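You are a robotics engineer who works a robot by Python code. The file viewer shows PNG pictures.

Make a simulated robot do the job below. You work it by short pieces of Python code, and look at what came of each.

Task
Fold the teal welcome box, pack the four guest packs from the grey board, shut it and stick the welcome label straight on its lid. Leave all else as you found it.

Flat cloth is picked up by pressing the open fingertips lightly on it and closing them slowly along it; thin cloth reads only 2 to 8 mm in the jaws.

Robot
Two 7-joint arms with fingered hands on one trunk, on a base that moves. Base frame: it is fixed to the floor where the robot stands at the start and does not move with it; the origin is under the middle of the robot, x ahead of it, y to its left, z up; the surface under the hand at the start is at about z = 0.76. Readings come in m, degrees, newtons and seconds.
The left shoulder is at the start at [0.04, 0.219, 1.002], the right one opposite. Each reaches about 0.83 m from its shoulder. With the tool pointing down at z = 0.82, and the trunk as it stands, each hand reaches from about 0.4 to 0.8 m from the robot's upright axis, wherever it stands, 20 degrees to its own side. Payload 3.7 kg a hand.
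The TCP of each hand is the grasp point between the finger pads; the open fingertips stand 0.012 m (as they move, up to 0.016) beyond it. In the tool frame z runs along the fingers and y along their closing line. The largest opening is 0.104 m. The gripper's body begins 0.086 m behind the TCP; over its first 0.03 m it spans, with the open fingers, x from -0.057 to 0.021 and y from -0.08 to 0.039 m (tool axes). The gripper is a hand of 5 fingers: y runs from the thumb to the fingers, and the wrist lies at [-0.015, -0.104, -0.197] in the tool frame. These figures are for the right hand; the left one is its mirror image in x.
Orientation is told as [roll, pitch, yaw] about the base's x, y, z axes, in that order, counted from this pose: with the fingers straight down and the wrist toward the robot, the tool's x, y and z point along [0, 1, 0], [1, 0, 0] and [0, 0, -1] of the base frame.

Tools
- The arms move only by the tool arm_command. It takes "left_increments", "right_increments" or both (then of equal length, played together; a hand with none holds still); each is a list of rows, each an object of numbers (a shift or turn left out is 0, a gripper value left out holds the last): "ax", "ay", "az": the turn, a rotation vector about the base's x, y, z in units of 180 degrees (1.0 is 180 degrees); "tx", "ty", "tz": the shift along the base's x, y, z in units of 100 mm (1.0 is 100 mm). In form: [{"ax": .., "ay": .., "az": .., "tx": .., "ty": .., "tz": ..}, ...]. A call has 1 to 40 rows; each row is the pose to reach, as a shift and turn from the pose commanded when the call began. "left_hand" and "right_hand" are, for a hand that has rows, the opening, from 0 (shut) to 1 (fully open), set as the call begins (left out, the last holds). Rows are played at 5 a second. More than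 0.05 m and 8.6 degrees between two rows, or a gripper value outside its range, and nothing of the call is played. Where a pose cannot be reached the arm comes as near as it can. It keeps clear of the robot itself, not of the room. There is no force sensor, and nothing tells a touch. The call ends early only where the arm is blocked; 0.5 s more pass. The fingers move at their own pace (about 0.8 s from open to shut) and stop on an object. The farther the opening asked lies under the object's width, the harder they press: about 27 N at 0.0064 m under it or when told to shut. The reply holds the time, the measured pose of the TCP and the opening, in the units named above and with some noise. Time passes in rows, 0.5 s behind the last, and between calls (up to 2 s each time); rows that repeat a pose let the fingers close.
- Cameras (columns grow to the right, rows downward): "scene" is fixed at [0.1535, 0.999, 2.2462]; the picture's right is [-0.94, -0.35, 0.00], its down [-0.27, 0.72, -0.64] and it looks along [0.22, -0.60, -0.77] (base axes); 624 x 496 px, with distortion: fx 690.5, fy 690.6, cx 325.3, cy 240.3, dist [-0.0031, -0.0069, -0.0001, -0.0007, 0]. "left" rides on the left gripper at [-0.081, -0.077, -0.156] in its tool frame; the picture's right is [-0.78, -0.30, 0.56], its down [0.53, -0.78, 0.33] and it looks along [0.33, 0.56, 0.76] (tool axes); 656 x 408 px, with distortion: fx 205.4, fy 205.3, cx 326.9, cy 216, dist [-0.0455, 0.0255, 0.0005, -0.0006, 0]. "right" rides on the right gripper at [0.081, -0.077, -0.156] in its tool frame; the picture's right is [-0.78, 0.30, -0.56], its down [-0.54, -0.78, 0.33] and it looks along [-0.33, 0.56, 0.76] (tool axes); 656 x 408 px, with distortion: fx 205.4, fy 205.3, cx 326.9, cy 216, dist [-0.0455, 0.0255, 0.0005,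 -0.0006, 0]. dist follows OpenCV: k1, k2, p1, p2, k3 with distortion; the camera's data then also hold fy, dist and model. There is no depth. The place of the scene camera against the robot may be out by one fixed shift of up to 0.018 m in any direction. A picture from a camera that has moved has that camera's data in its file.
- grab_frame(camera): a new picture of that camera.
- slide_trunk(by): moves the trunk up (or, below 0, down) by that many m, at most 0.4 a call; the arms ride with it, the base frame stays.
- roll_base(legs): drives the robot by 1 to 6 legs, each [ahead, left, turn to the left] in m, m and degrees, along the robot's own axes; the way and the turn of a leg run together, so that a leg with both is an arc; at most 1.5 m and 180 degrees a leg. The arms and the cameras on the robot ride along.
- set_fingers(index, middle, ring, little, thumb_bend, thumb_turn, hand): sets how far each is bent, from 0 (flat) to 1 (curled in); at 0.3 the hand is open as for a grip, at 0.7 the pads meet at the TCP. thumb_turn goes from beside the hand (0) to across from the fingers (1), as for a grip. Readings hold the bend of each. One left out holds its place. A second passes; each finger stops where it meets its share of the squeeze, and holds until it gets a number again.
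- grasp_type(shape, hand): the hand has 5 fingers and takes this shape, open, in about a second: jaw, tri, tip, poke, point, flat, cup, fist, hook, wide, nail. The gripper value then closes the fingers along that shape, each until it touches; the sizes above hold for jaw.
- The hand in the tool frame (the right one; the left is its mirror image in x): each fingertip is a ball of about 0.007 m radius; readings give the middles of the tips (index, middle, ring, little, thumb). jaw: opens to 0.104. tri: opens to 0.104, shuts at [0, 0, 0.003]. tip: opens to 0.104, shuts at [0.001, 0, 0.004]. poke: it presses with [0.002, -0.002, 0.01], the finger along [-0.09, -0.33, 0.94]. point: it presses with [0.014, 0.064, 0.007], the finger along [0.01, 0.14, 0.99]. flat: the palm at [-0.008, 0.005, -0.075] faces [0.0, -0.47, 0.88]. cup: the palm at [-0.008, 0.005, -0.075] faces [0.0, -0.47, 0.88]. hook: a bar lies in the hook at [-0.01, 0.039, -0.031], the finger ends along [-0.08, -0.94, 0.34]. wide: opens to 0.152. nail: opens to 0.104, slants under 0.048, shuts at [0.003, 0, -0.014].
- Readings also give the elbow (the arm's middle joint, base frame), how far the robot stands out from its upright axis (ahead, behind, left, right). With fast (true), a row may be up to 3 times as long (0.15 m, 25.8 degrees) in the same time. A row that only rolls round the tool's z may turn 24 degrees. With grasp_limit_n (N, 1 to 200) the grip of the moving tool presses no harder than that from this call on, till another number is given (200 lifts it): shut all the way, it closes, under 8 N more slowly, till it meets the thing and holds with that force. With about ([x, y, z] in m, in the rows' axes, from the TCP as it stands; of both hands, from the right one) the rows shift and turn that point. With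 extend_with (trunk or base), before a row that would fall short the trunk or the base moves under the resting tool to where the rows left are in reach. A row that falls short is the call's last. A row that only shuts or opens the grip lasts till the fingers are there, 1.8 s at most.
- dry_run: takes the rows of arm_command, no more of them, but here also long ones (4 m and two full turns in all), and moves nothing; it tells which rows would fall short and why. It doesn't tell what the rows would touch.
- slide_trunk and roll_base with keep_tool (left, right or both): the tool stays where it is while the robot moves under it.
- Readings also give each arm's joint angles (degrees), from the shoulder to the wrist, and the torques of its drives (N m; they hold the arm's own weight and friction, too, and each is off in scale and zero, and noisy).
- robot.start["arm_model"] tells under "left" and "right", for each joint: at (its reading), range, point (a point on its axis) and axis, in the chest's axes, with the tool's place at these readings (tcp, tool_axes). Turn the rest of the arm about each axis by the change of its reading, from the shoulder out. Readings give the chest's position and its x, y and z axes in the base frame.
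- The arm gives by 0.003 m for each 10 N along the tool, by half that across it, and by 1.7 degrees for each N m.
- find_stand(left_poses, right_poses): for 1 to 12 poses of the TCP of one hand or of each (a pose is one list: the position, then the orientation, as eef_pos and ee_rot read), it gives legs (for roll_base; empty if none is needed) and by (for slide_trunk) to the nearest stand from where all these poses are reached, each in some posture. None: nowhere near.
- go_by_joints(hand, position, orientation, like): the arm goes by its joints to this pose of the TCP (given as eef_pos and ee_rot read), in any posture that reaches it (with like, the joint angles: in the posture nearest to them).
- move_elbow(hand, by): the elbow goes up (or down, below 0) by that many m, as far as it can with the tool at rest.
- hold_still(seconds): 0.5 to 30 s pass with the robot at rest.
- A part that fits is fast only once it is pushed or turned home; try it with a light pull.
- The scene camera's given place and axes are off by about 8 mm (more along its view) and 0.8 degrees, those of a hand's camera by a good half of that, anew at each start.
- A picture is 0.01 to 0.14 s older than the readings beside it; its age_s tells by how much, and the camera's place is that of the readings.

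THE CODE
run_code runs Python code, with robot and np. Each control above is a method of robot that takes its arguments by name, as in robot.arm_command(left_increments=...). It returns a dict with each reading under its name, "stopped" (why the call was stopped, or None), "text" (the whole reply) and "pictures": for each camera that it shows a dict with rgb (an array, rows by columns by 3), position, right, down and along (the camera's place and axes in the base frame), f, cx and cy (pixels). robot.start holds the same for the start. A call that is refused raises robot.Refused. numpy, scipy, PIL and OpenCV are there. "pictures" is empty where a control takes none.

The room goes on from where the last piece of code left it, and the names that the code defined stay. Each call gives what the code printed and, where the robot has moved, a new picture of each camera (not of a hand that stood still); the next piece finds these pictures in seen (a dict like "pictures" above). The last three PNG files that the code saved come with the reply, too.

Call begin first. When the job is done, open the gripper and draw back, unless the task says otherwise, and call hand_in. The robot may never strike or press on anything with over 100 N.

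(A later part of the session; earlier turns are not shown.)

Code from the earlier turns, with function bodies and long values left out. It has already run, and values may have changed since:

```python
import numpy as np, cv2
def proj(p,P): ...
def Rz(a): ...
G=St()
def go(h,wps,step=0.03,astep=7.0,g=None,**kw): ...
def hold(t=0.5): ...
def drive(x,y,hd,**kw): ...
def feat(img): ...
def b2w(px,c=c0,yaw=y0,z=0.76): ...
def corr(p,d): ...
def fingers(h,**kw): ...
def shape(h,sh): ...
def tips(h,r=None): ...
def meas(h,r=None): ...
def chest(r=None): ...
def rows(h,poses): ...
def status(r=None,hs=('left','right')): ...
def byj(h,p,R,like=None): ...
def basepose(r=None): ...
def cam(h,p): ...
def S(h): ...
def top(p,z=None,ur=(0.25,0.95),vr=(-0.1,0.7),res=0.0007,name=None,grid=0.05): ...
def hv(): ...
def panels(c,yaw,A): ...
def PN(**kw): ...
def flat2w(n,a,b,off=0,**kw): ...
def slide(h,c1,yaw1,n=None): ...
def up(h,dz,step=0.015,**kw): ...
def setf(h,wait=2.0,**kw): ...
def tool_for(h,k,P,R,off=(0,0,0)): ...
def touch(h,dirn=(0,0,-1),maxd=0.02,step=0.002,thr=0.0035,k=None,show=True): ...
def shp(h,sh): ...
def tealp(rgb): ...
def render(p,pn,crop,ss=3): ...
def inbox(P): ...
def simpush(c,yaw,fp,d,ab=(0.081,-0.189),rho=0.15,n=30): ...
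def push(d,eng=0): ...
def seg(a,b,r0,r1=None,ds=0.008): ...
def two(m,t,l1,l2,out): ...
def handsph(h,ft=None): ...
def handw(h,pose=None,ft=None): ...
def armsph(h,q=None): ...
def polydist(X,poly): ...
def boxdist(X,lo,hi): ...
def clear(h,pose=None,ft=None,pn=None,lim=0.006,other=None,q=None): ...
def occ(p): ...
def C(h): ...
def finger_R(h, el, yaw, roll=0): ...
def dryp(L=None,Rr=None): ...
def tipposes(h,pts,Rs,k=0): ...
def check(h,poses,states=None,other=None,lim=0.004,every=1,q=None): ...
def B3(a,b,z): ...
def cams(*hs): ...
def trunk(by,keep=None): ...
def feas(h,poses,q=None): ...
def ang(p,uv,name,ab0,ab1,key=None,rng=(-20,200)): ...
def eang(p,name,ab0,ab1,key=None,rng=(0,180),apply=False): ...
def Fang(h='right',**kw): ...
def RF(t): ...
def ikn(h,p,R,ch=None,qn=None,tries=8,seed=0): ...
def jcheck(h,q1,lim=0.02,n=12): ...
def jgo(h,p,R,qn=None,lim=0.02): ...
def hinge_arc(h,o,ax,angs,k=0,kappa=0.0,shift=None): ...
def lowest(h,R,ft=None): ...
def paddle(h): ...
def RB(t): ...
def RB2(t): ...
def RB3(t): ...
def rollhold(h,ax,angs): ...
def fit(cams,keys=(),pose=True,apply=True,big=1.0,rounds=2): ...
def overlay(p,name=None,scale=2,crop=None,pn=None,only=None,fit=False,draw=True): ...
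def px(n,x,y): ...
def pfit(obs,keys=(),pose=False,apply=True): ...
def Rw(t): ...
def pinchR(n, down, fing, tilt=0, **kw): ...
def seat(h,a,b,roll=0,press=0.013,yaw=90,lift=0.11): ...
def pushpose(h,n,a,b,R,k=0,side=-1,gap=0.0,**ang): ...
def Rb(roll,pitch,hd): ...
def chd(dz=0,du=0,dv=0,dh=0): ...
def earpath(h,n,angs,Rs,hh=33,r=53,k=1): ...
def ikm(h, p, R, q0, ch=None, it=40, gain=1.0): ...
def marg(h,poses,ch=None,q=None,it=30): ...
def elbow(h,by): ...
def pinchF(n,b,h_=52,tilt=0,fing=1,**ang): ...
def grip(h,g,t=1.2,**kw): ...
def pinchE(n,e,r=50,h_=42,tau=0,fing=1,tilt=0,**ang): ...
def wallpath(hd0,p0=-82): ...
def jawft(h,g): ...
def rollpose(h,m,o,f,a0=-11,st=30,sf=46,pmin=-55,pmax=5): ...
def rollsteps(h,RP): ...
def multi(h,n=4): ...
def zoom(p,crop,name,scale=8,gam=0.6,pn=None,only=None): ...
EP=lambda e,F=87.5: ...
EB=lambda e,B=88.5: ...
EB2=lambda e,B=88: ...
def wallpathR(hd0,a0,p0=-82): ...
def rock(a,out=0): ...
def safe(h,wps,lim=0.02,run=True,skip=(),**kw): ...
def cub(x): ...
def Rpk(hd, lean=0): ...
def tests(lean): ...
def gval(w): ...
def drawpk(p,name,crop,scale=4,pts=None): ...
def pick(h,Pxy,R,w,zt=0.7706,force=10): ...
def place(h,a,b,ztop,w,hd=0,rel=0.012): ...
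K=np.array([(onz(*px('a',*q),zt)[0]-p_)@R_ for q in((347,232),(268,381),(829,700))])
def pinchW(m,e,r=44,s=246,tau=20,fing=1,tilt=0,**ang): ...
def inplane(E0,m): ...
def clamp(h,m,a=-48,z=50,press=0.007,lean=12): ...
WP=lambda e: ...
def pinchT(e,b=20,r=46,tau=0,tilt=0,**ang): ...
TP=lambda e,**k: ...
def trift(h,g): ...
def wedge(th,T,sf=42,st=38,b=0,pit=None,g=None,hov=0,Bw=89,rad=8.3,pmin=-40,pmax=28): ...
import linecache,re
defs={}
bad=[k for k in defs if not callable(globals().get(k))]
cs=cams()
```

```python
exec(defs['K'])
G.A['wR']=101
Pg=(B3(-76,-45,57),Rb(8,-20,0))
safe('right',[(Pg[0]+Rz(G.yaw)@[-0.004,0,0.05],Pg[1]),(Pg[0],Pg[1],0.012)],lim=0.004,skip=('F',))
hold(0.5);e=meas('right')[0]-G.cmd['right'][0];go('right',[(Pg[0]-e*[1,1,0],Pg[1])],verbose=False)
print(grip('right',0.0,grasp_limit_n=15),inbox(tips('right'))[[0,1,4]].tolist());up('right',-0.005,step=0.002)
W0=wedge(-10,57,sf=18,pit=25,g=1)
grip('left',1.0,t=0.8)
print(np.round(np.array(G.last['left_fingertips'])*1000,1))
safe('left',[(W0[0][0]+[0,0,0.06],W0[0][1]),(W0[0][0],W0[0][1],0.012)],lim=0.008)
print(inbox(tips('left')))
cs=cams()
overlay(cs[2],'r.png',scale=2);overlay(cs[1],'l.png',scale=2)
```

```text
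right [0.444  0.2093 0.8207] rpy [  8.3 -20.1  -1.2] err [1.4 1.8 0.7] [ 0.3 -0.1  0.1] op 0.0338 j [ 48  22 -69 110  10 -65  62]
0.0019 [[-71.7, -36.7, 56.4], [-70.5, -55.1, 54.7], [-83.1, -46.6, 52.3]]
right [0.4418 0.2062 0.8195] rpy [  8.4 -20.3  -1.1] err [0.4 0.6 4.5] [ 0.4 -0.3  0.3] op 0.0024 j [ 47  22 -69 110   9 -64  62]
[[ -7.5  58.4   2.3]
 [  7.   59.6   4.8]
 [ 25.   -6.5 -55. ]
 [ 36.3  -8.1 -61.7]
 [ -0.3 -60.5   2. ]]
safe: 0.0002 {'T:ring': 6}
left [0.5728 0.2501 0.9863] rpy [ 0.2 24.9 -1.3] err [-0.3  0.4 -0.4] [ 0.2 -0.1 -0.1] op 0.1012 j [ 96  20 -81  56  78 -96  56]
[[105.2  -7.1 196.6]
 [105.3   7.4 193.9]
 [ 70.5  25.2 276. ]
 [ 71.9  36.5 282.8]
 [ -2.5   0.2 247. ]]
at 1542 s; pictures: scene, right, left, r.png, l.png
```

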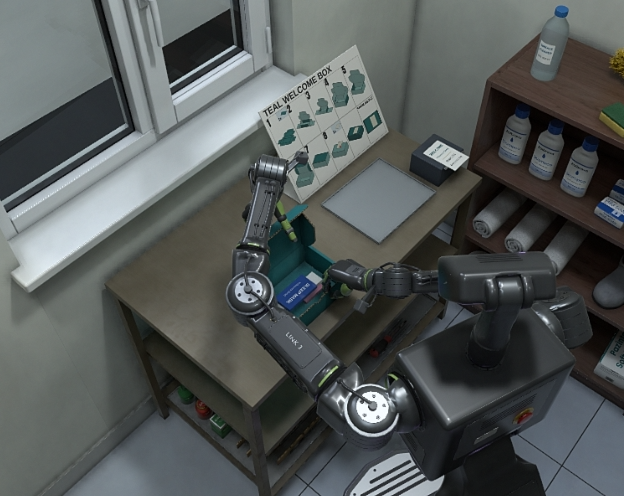

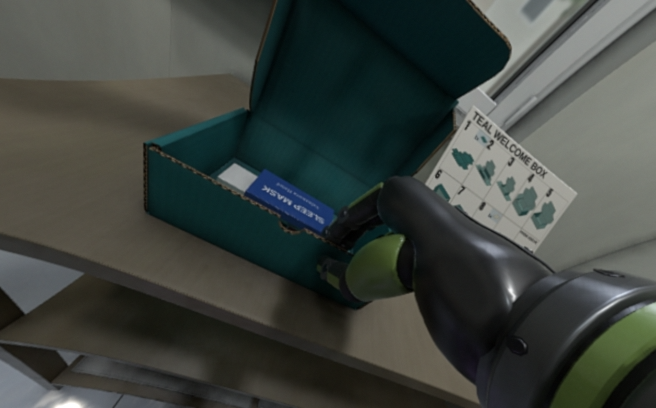

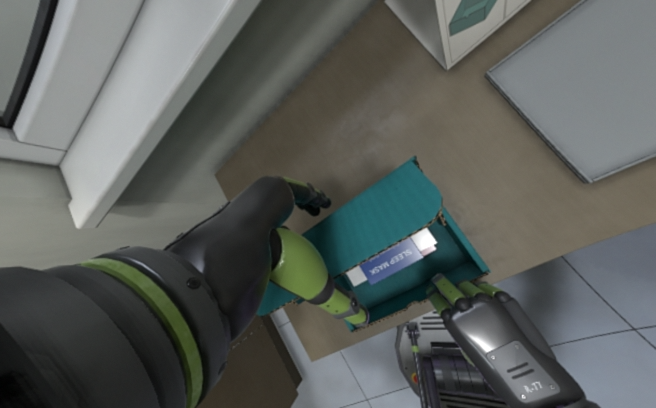

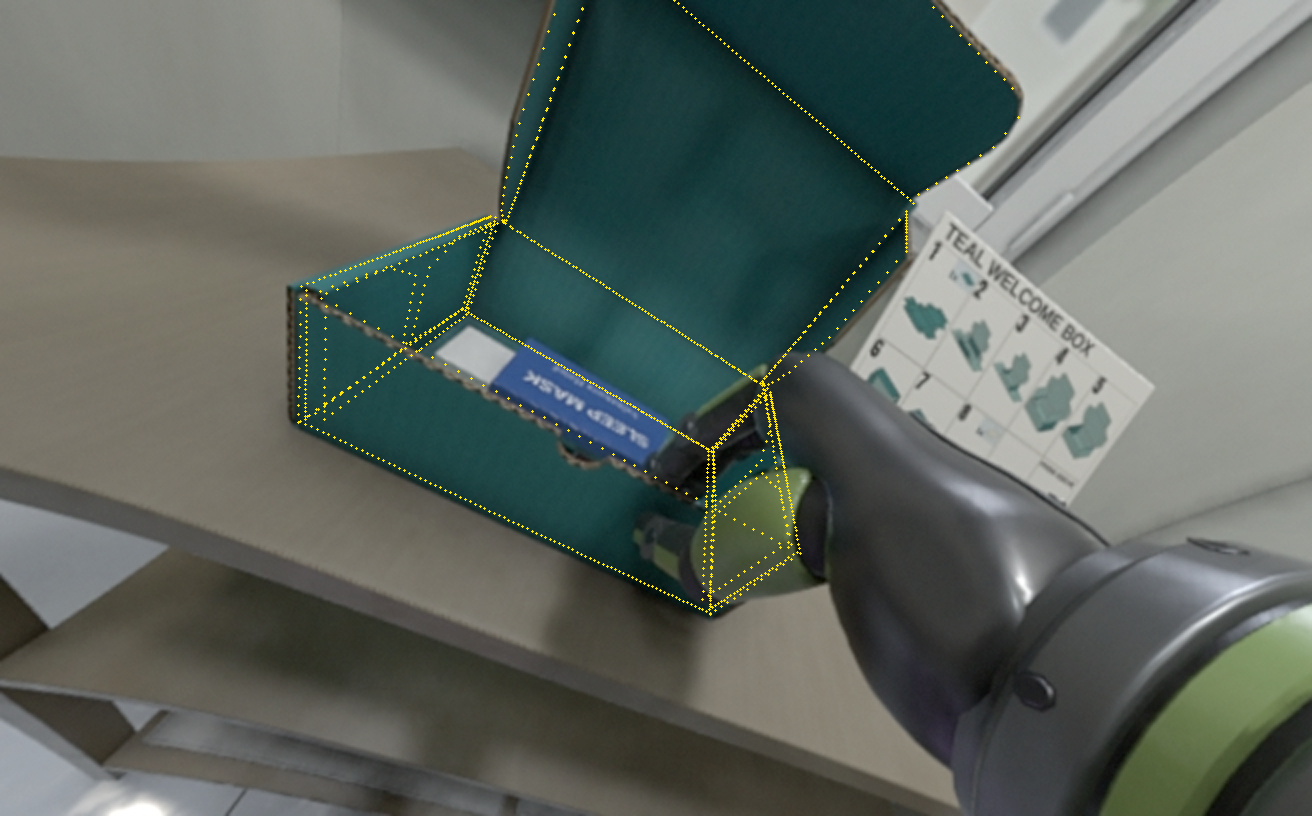

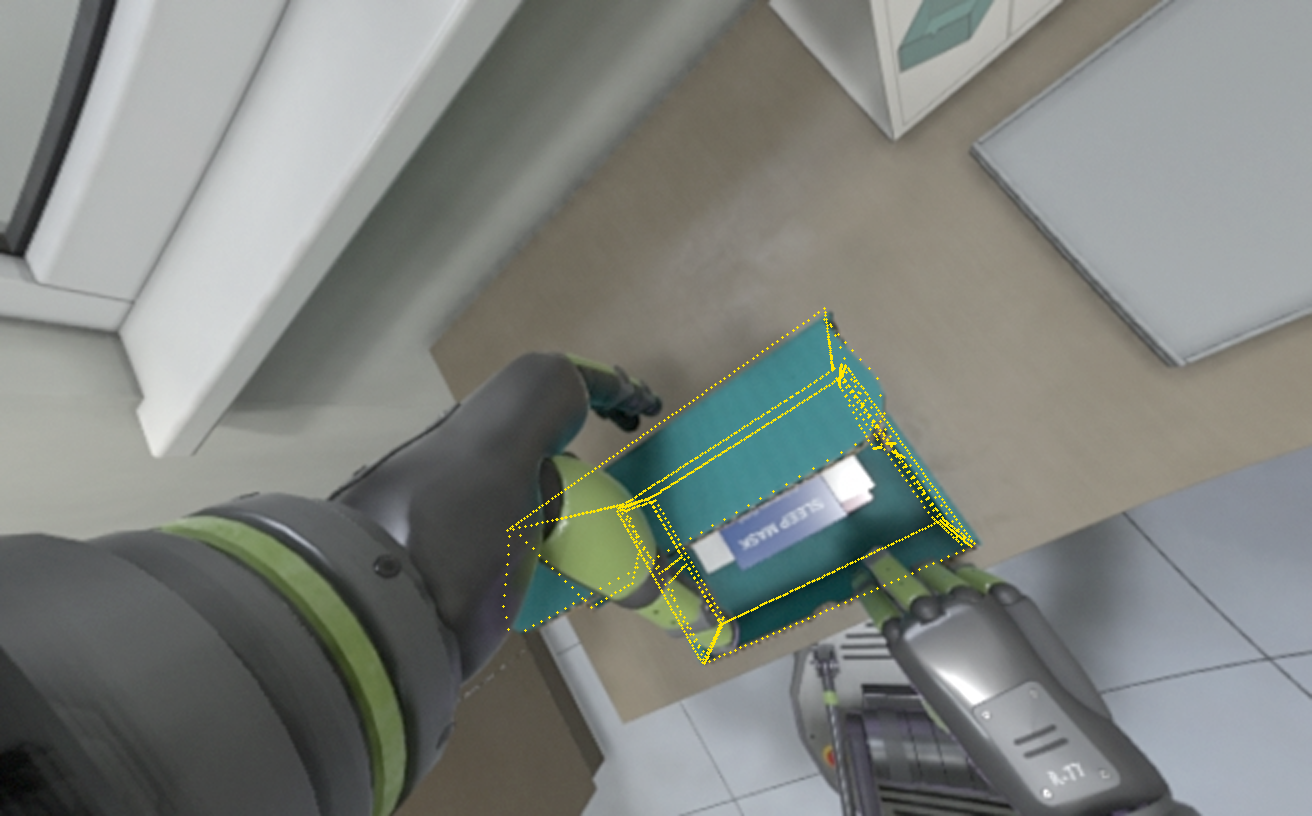

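```python
PA=[wedge(th,57,sf=np.interp(th,[-5,35],[18,34]),pit=25,g=1) for th in np.arange(-7,36,3)]
go('left',[x[0] for x in PA],step=0.01)
G.A.update(PA[-1][3]);hold(0.5)
cs=cams();fit(cs,('lid','T','wL','wR','B'))
overlay(cs[2],'r.png',scale=2);overlay(cs[1],'l.png',scale=2);print(inbox(tips('left')))
```

```text
left [0.4878 0.2523 0.9568] rpy [ 0.3 24.9 -1.1] err [ 1.   0.7 -2.1] [ 0.3 -0.1  0. ] op 0.1009 j [ 93  28 -81  84  80 -98  76]
fit [0.5157 0.2509] -2.5 {'lid': 36.0, 'T': 57.0, 'wL': 99.9, 'wR': 105.1, 'B': 89.0}
[[ 13.9  -6.4 168.9]
 [ 23.9   8.3 164.4]
 [-11.2  25.2 246.6]
 [-10.   36.5 253.4]
 [-83.6  -1.7 217.7]]
at 1546 s; pictures: scene, left, r.png, l.png
```

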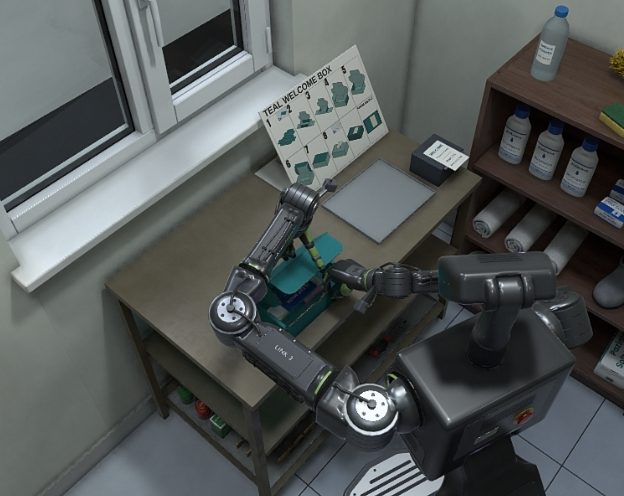

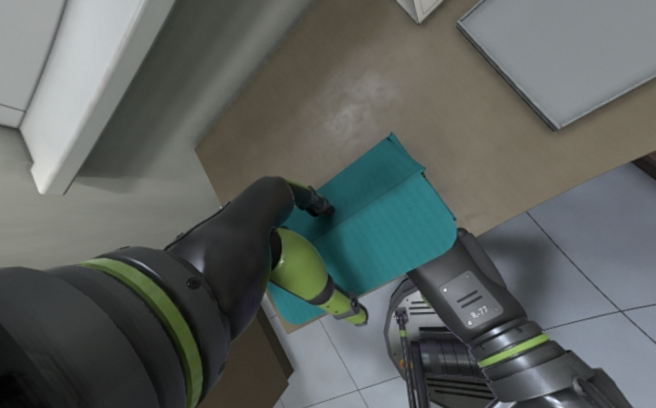

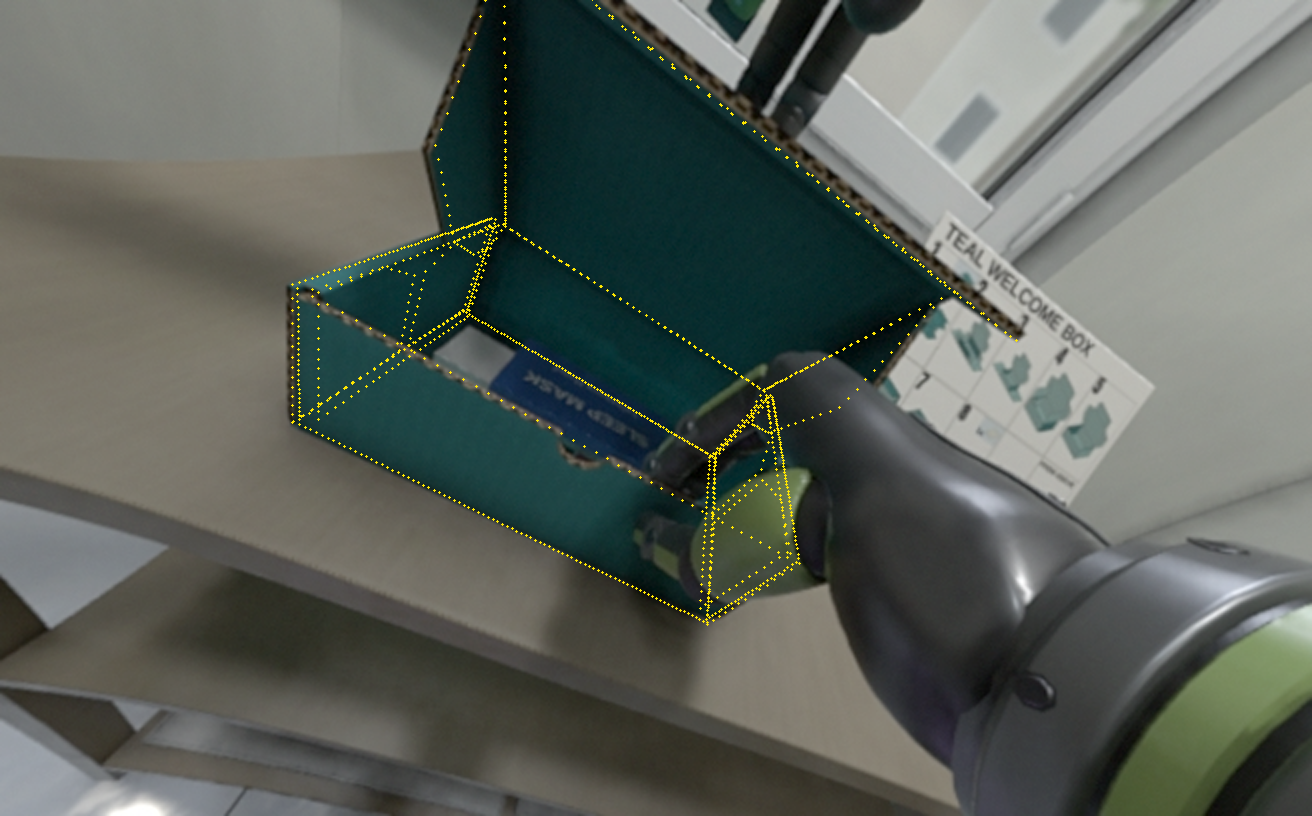

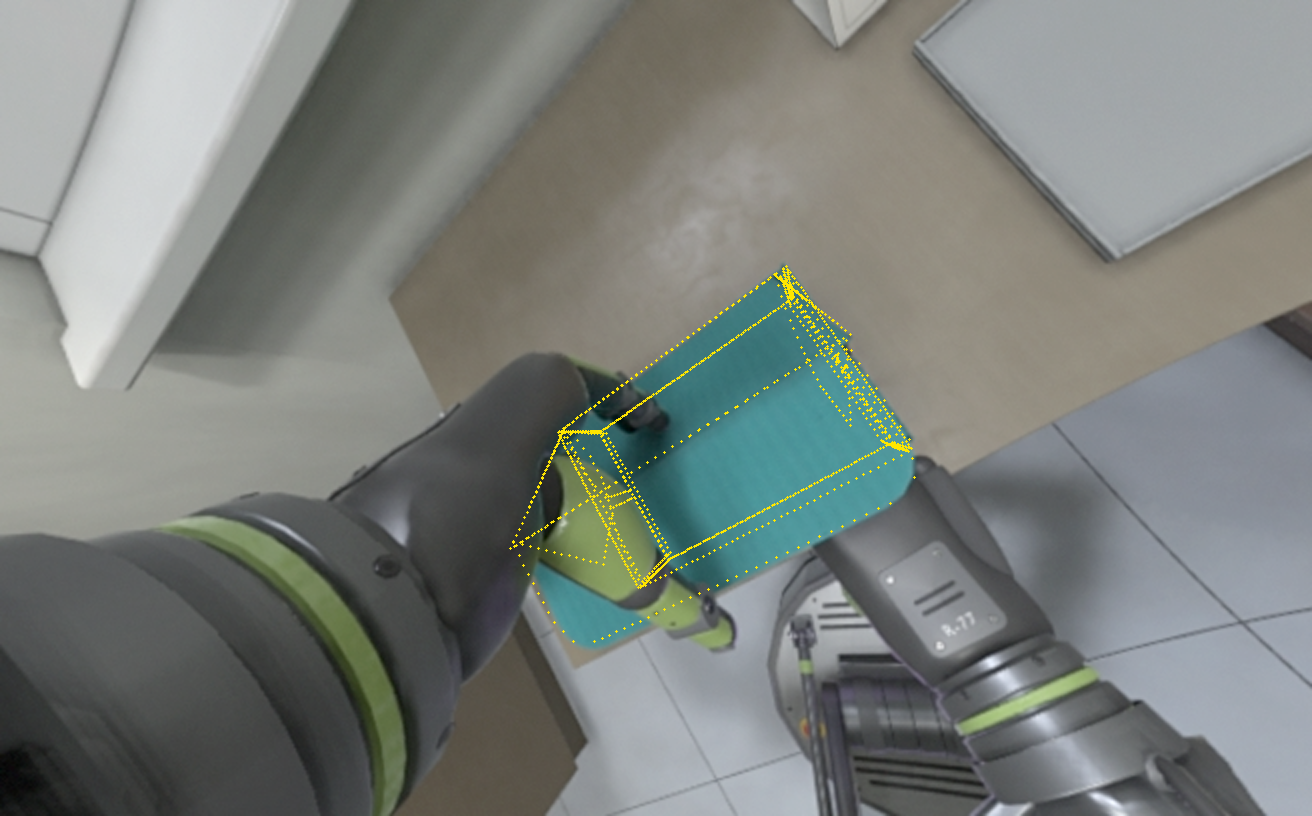

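```python
G.c=np.array([0.519,0.2509]);G.yaw=-1.3
p_=multi('right')
zoom(p_,(190,60,290,170),'a.png',scale=9,gam=0.5)
zoom(C('scene'),(230,215,365,345),'b.png',scale=7,gam=0.5)
zoom(multi('left'),(360,115,470,235),'c.png',scale=8,gam=0.7)
```

```text
at 1546 s; pictures: a.png, b.png, c.png
```

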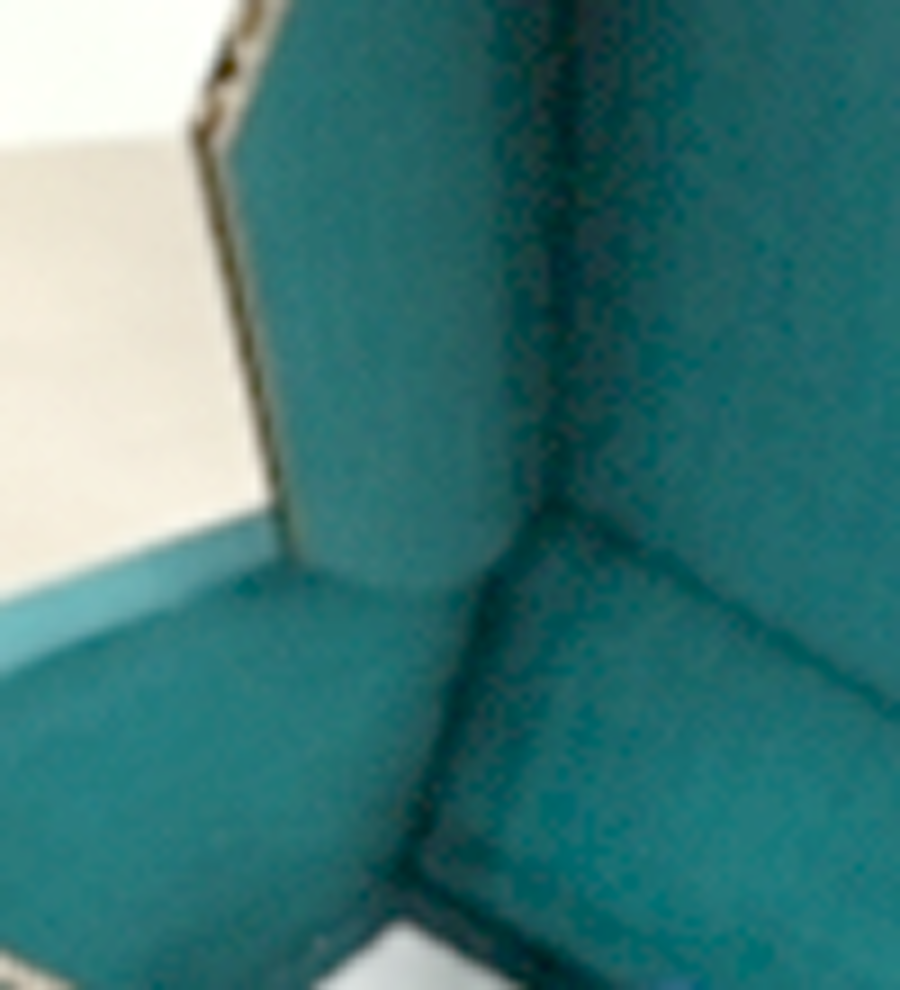

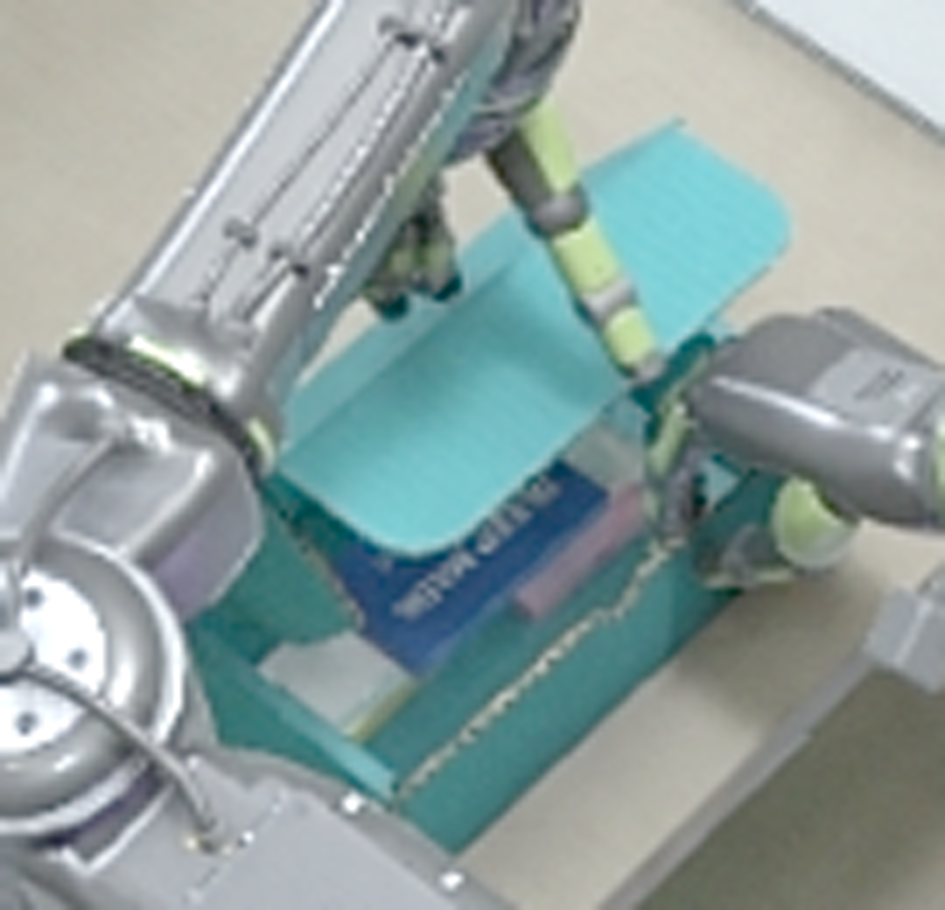

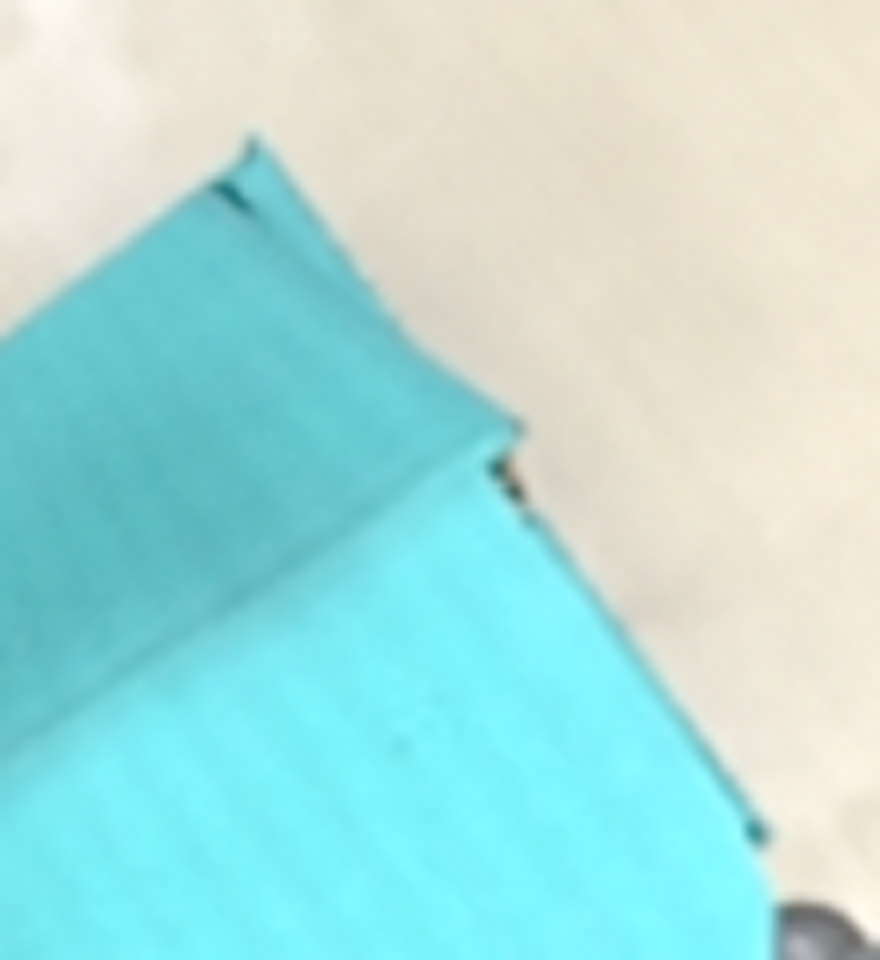

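```python
G.A['wR']=100
up('right',0.005,step=0.003);grip('right',0.25,grasp_limit_n=200)
Rv=Rb(0,-35,70);camt=np.array([0.081,-0.077,-0.156])
Pv=B3(-78,-310,150)-Rv@camt;print(inbox(Pv),marg('right',[(Pv,Rv)])[:2])
p_=G.cmd['right']
safe('right',[(B3(-82,-47,85),Rb(8,-28,0),0.012),(B3(-130,-60,92),Rb(8,-32,5)),(B3(-135,-160,105),Rb(5,-35,45)),(Pv,Rv)],lim=0.008)
cs=cams();fit(cs,('lid','T','B'))
overlay(cs[2],'r.png',fit=True);print(inbox(tips('left')))
```

```text
right [0.4423 0.207  0.8198] rpy [  8.2 -19.8  -1.2] err [ 1.   1.4 -0.2] [0.2 0.2 0.1] op 0.0015 j [ 47  22 -69 110  10 -65  61]
[[  50.3 -194.4   66.4]] (0.038, 4)
safe: 0.0415 {}
Traceback (most recent call last):
  File "code181", line 6, in <module>
    safe('right',[(B3(-82,-47,85),Rb(8,-28,0),0.012),(B3(-130,-60,92),Rb(8,-32,5)),(B3(-135,-160,105),Rb(5,-35,45)),(Pv,Rv)],lim=0.008)
    ~~~~^^^^^^^^^^^^^^^^^^^^^^^^^^^^^^^^^^^^^^^^^^^^^^^^^^^^^^^^^^^^^^^^^^^^^^^^^^^^^^^^^^^^^^^^^^^^^^^^^^^^^^^^^^^^^^^^^^^^^^^^^^^^^^^
  File "code139", line 11, in safe
    assert w<0.002 and (not worst or min(worst.values())>1)
           ^^^^^^^^^^^^^^^^^^^^^^^^^^^^^^^^^^^^^^^^^^^^^^^^
AssertionError
at 1550 s; pictures: scene, right
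```

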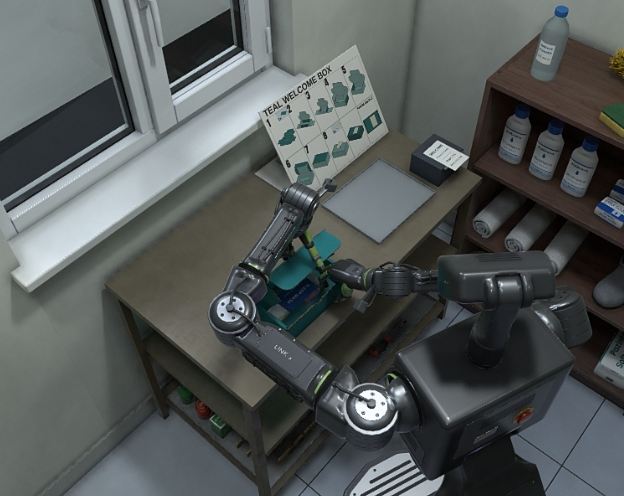

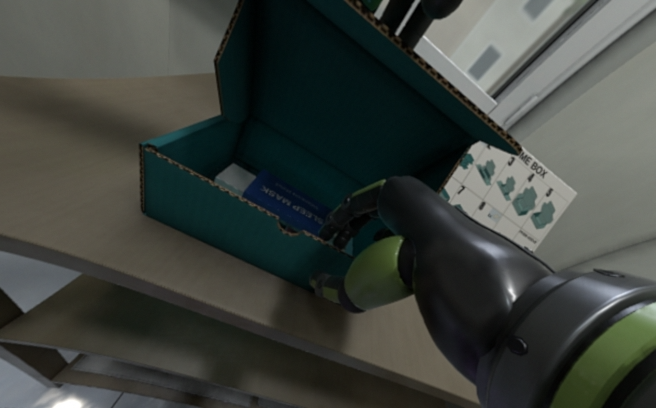

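```python
Rv=Rb(0,-30,40)
Pv=B3(-80,-250,150)-Rv@camt;print(inbox(Pv),marg('right',[(Pv,Rv)])[:2])
safe('right',[(B3(-82,-47,85),Rb(8,-28,0),0.012),(B3(-130,-60,92),Rb(8,-32,5)),(B3(-120,-190,90),Rb(5,-32,25)),(Pv,Rv)],lim=0.008)
cs=cams();fit(cs,('lid','T','B'))
overlay(cs[2],'r.png',fit=True);print(inbox(tips('left')))
```

```text
[[  82.9 -219.    53.4]] (0.0, 20)
right [0.5967 0.0301 0.8175] rpy [  0.2 -30.   38.5] err [-0.2  0.1  1.1] [ 0.1  0.1 -0.1] op 0.0266 j [  81   10 -130   24   27   46   78]
fit [0.5038 0.2475] 1.5 {'lid': 24.2, 'T': 69.1, 'B': 92.9}
[[ 37.   -7.5 167.4]
 [ 37.1   9.5 164.3]
 [  2.9  28.2 246.3]
 [  4.9  39.4 253.1]
 [-71.2   6.6 217.3]]
at 1555 s; pictures: scene, right, r.png
```

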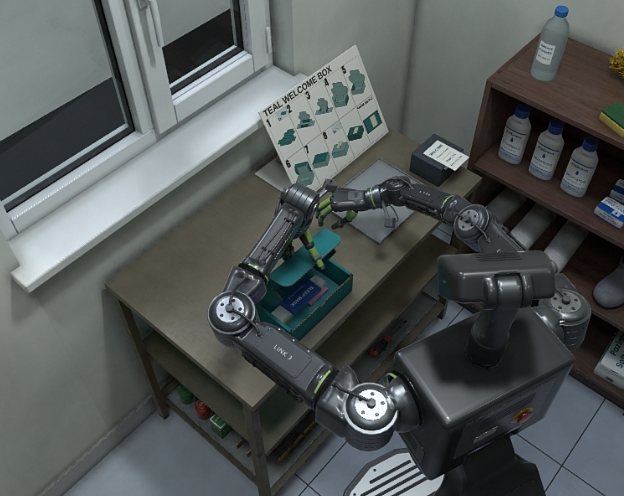

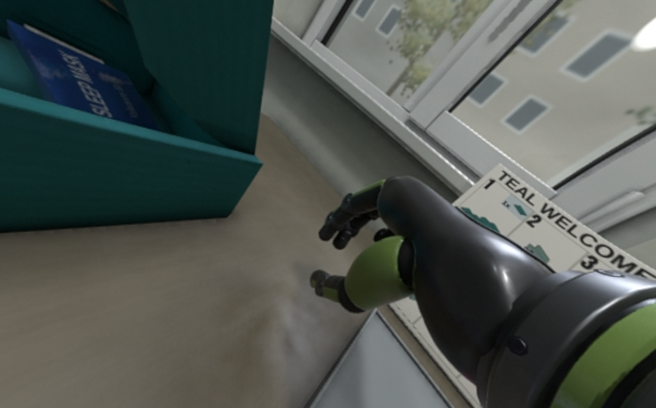

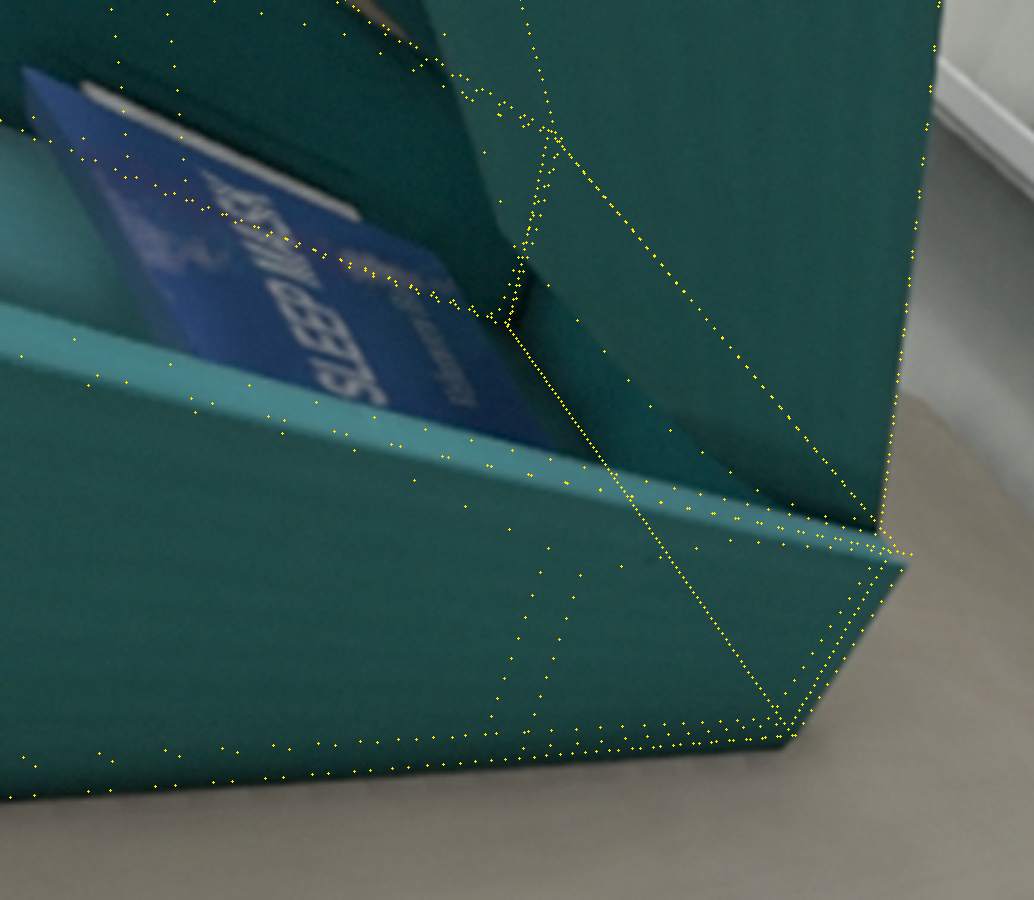

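```python
def campose(h,P,R,ref):
    m=meas(h);q=dict(ref);M=R@m[1].T
    q['position']=P+M@(ref['position']-m[0])
    for k in('right','down','along'):q[k]=M@ref[k]
    return q
ref=cs[2];print([k for k in ref])
tg=np.array([B3(-76,-114,73),B3(-76,114,73),B3(-70,-102,150),B3(74,-114,73),B3(-74,-114,0),B3(-10,-105,200)])
for hd in (55,65,75):
  for pt in (-25,-40):
    for ca,cb in ((-130,-270),(-90,-290)):
      Rv=Rb(0,pt,hd);Pv=B3(ca,cb,150)-Rv@camt;q=campose('right',Pv,Rv,ref)
      print(hd,pt,ca,cb,inbox(Pv)[0],marg('right',[(Pv,Rv)])[:2],np.round(proj(q,tg)).astype(int).tolist(),clear('right',(Pv,Rv),lim=0.02))
```

```text
['position', 'right', 'down', 'along', 'f', 'cx', 'cy', 'fy', 'dist', 'model', 'age_s', 'rgb', 'occ']
55 -25 -130 -270 [  14.2 -205.3   41.2] (0.0, 36) [[222, 126], [193, 27], [279, 14], [345, 177], [193, 194], [388, 11]] {}
55 -25 -90 -290 [  54.2 -225.3   41.2] (0.019, 1) [[151, 80], [148, -11], [195, -79], [317, 157], [134, 167], [341, -60]] {}
55 -40 -130 -270 [  27.7 -186.    80. ] (0.0, 34) [[185, 178], [159, 91], [243, 83], [314, 220], [147, 251], [338, 82]] {}
55 -40 -90 -290 [  67.7 -206.    80. ] (0.021, 1) [[106, 137], [115, 62], [169, 21], [285, 203], [70, 226], [294, 37]] {}
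65 -25 -130 -270 [   0.8 -181.2   41.2] (0.0, 29) [[259, 148], [245, 67], [320, 55], [370, 203], [225, 208], [421, 51]] {}
65 -25 -90 -290 [  40.8 -201.2   41.2] (0.025, 1) [[205, 109], [217, 43], [262, -3], [343, 181], [179, 181], [379, -2]] {}
65 -40 -130 -270 [  10.7 -159.9   80. ] (0.0, 26) [[224, 198], [211, 123], [282, 114], [341, 243], [185, 263], [369, 111]] {}
65 -40 -90 -290 [  50.7 -179.9   80. ] (0.027, 1) [[167, 162], [183, 103], [227, 70], [313, 224], [131, 237], [330, 73]] {}
75 -25 -130 -270 [ -16.6 -159.9   41.2] (0.0, 23) [[289, 170], [285, 98], [353, 89], [394, 230], [251, 224], [453, 86]] {'eFR:indextip': 18, 'eFR:index': 16, 'oR:middle': 15, 'oR:indextip': 15, 'oR:index': 12, 'sR:middle': 15, 'sR:index': 12, 'iR:index': 18}
75 -25 -90 -290 [  23.4 -179.9   41.2] (0.03, 1) [[246, 133], [263, 78], [306, 42], [368, 206], [215, 195], [413, 41]] {}
75 -40 -130 -270 [ -10.5 -137.1   80. ] (0.0, 16) [[257, 217], [251, 149], [315, 140], [368, 268], [217, 278], [399, 136]] {'eFR:indextip': 18, 'wR:middletip': 18, 'wR:middle': 17, 'wR:indextip': 16, 'wR:index': 16, 'oR:middletip': 12, 'oR:middle': 20, 'oR:indextip': 8, 'oR:index': 16, 'sR:middletip': 12, 'sR:middle': 20, 'sR:indextip': 8, 'sR:index': 16, 'iR:middletip': 15, 'iR:indextip': 11, 'iR:index': 18}
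75 -40 -90 -290 [  29.5 -157.1   80. ] (0.032, 1) [[211, 184], [229, 133], [269, 104], [339, 247], [174, 250], [361, 103]] {'oR:indextip': 20, 'sR:indextip': 20}
at 1555 s; pictures: none, as the robot has not moved
```

```python
Rv=Rb(0,-38,58);Pv=B3(-122,-280,150)-Rv@camt
safe('right',[(Pv,Rv)],lim=0.015)
G.A.update(B=89.5,lid=28,T=57)
cs=cams();fit(cs,('lid','T'))
overlay(cs[2],'r.png',fit=True);overlay(cs[0],'s.png',fit=True);print(inbox(tips('left')))
```

```text
right [0.54   0.0567 0.8371] rpy [  0.4 -37.9  59.5] err [ 1.4 -1.6 -0.4] [0.1 0.3 0.2] op 0.0266 j [  77   10 -120   16   18   73   72]
fit [0.5026 0.2485] -1.2 {'lid': 26.5, 'T': 54.5}
[[ 38.9  -6.6 167.6]
 [ 38.2  10.4 164.4]
 [  2.9  27.6 246.3]
 [  4.2  38.9 253. ]
 [-70.    2.3 217.1]]
at 1557 s; pictures: scene, right, r.png, s.png
```

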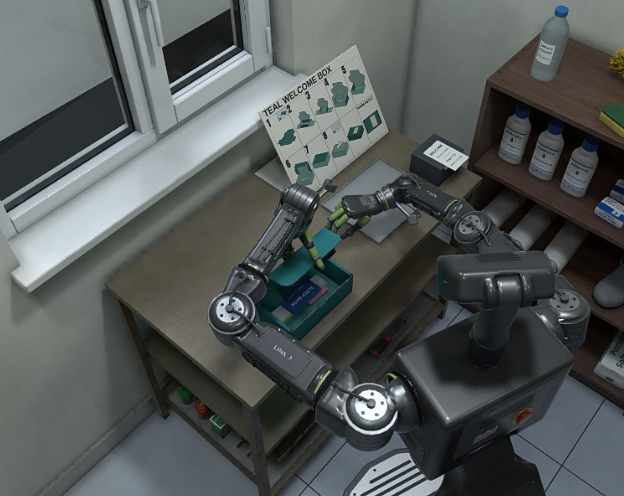

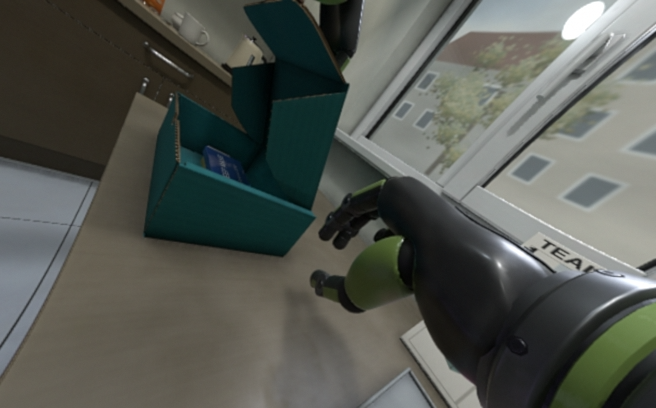

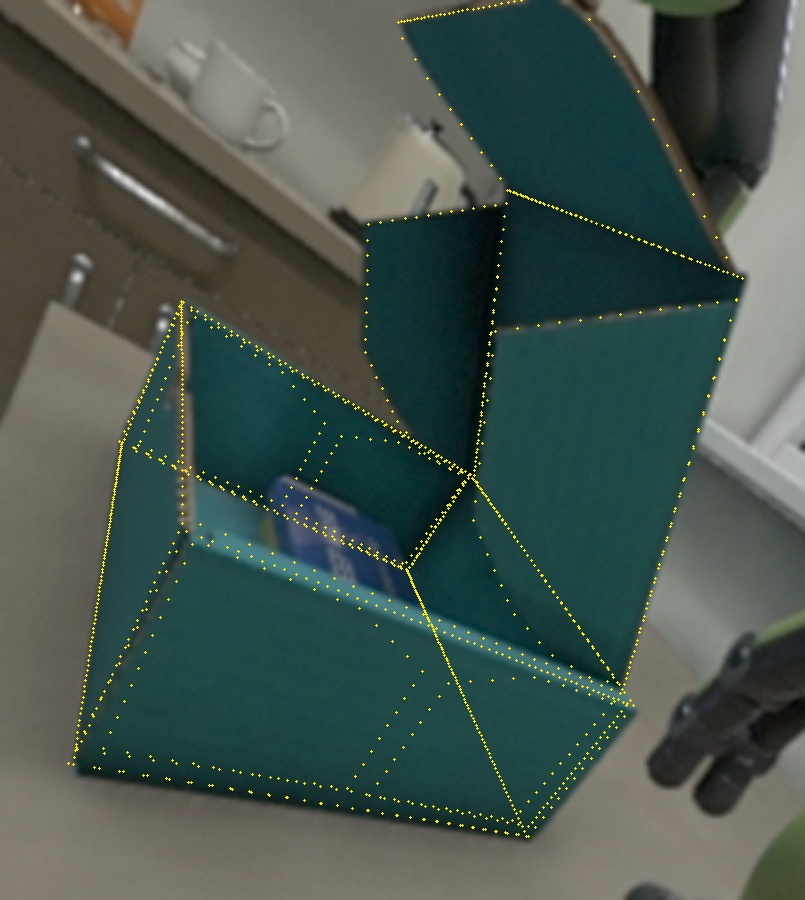

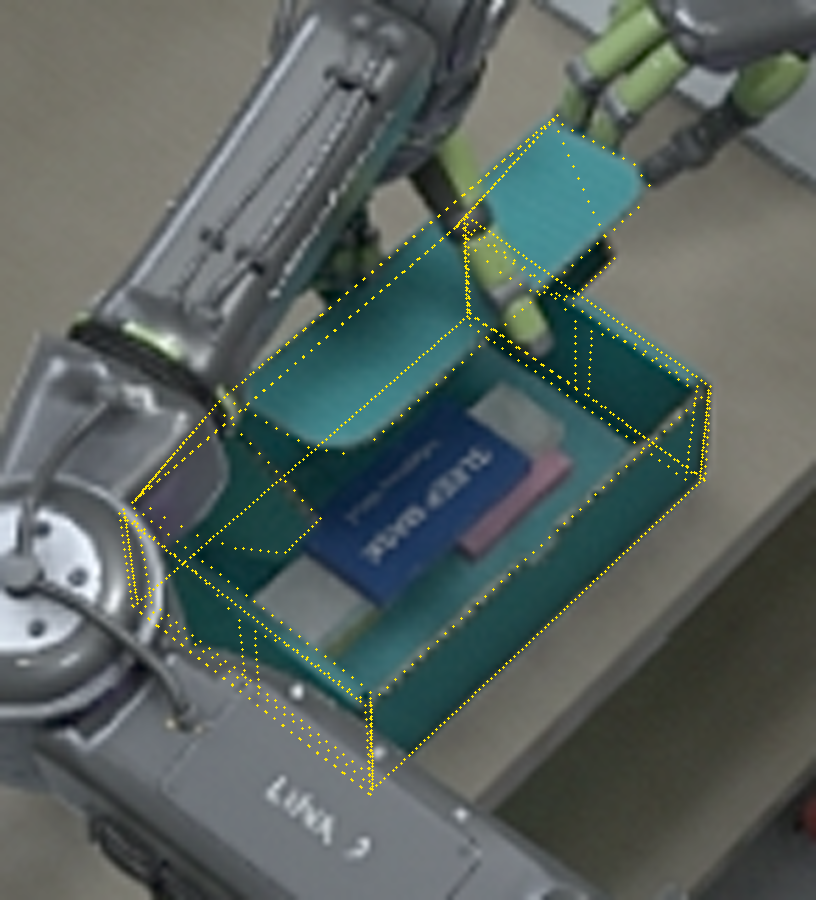

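```python
def wsteps(WS):
    for ps_,g,pit,ang in WS:
        if abs(g-G.gl['left'])>0.029: go('left',[ps_],step=0.008,astep=4,g=g,verbose=False);G.gl['left']=g
        else: go('left',[ps_],step=0.008,astep=4,verbose=False)
    G.A.update(ang);status(hs=['left']);print(inbox(tips('left'))[[0,1,4]].tolist())
G.gl['left']=1.0
WS=[wedge(th,55,sf=44,pit=p,g=g) for th,p,g in ((27.5,26,0.92),(29,27,0.84),(30.5,28,0.76),(32,28,0.68))]+[wedge(th,T,sf=43,st=39) for th,T in ((34.5,58),(37,63),(39.5,68),(42,74))]
for x in WS:print(inbox(x[0][0])[0],round(x[1],2),round(x[2]),clear('left',x[0],ft=trift('left',x[1]),pn=PN(**x[3]),lim=0.004))
wsteps(WS)
cs=cams();fit(cs,('lid','T'))
overlay(cs[2],'r.png',fit=True)
```

```text
[-11.1   0.  192.7] 0.92 26 {'lid:middletip': 0, 'lid:ring': 3, 'lid:indextip': 0, 'T:ring': 3, 'T:thumb': 3, 'T:thumbtip': -2}
[ -9.3   0.  190.5] 0.84 27 {'lid:middletip': 0, 'lid:indextip': 0, 'T:thumbtip': -3}
[ -7.5   0.  188.2] 0.76 28 {'lid:middletip': 0, 'lid:indextip': 0, 'T:thumbtip': -2}
[ -6.2  -0.  185.1] 0.68 28 {'lid:middletip': 0, 'lid:indextip': 0, 'T:thumb': 4, 'T:thumbtip': -3}
[ -8.   -0.  182.4] 0.62 28 {'lid:middletip': 0, 'lid:indextip': 0, 'T:thumbtip': 0}
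[-13.   0. 177.] 0.61 23 {'lid:middletip': 0, 'lid:indextip': 0, 'T:thumbtip': 0}
[-17.6  -0.  171.4] 0.6 18 {'lid:middletip': 0, 'lid:indextip': 0, 'T:thumbtip': 0}
[-21.6  -0.  165.3] 0.58 13 {'lid:middletip': 0, 'lid:indextip': 0, 'T:thumbtip': 0}
left [0.4811 0.2481 0.9281] rpy [-0.2 12.9 -1.3] err [ 0.1 -0.9 -0.2] [-0.2  0.1 -0.1] op 0.0608 j [ 92  30 -86  98  68 -94  86]
[[13.3, -9.9, 153.1], [13.9, 7.6, 152.5], [-61.2, -1.2, 170.5]]
fit [0.5024 0.2466] -1.2 {'lid': 43.9, 'T': 70.1}
at 1564 s; pictures: scene, left, r.png
```

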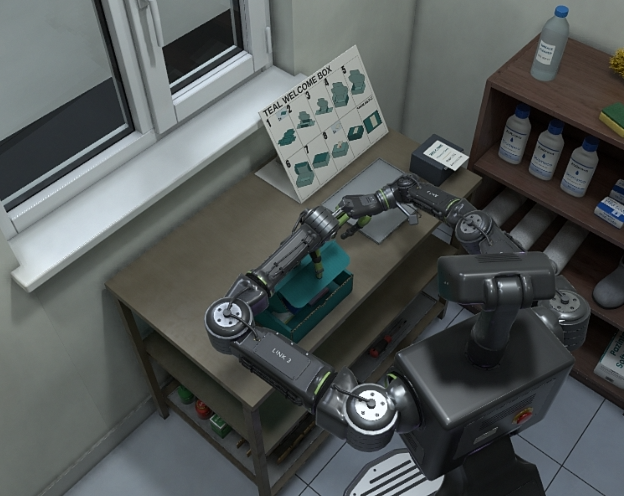

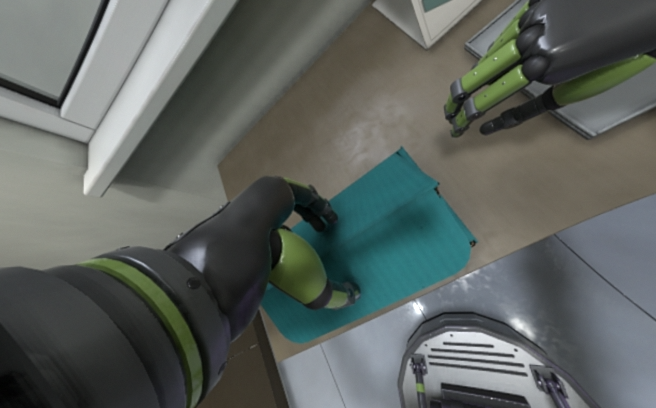

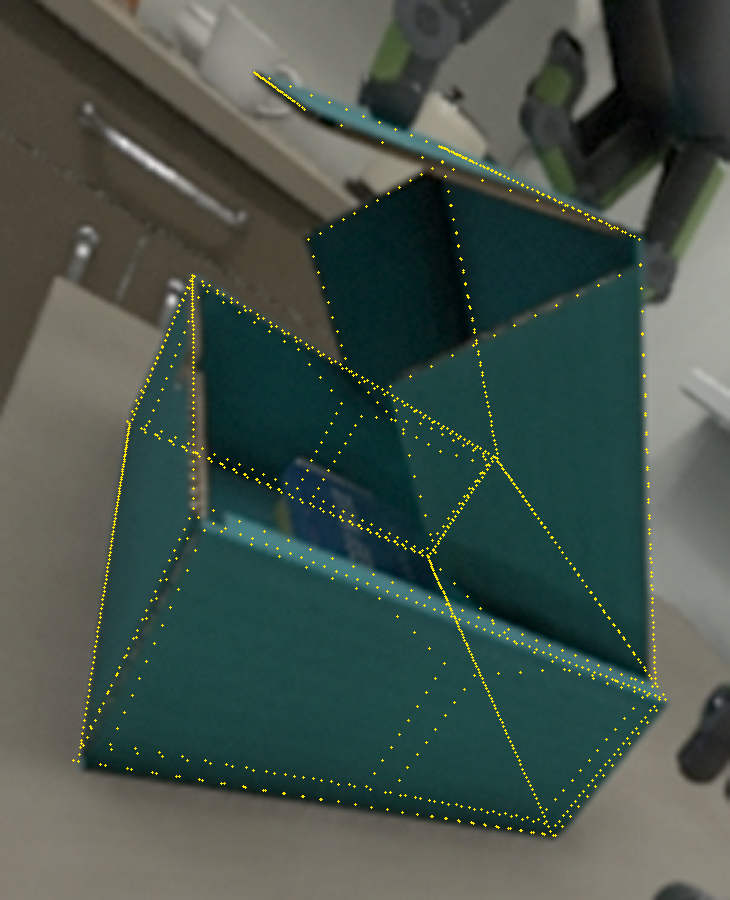

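```python
WS=[wedge(th,T,sf=43,st=39) for th,T in ((44,80),(46,86),(48,92),(50,98),(52.5,103),(55.5,106))]
for x in WS:print(inbox(x[0][0])[0],round(x[1],2),round(x[2]))
wsteps(WS)
cs=cams();fit(cs,('lid','T'))
overlay(cs[2],'r.png',fit=True);print(inbox(flat2w('T',359,0)))
```

```text
[-24.3   0.  159.9] 0.56 8
[-26.5  -0.  154.6] 0.54 3
[-28.3   0.  149.3] 0.52 -2
[-29.7  -0.  144.1] 0.49 -6
[-31.5   0.  138.4] 0.47 -11
[-34.    0.  132.1] 0.46 -16
left [0.4665 0.2477 0.8932] rpy [  0.2 -15.8  -1.3] err [-1.9  0.4 -1.9] [ 0.2 -0.2 -0.1] op 0.0472 j [  90   28 -100  117   36 -101  109]
[[-4.8, -7.8, 135.3], [-5.0, 9.4, 135.1], [-68.4, 0.7, 118.5]]
fit [0.5291 0.2475] -0.9 {'lid': 64.8, 'T': 65.6}
[[-106.1   -0.    93.1]]
at 1570 s; pictures: scene, left, r.png
```

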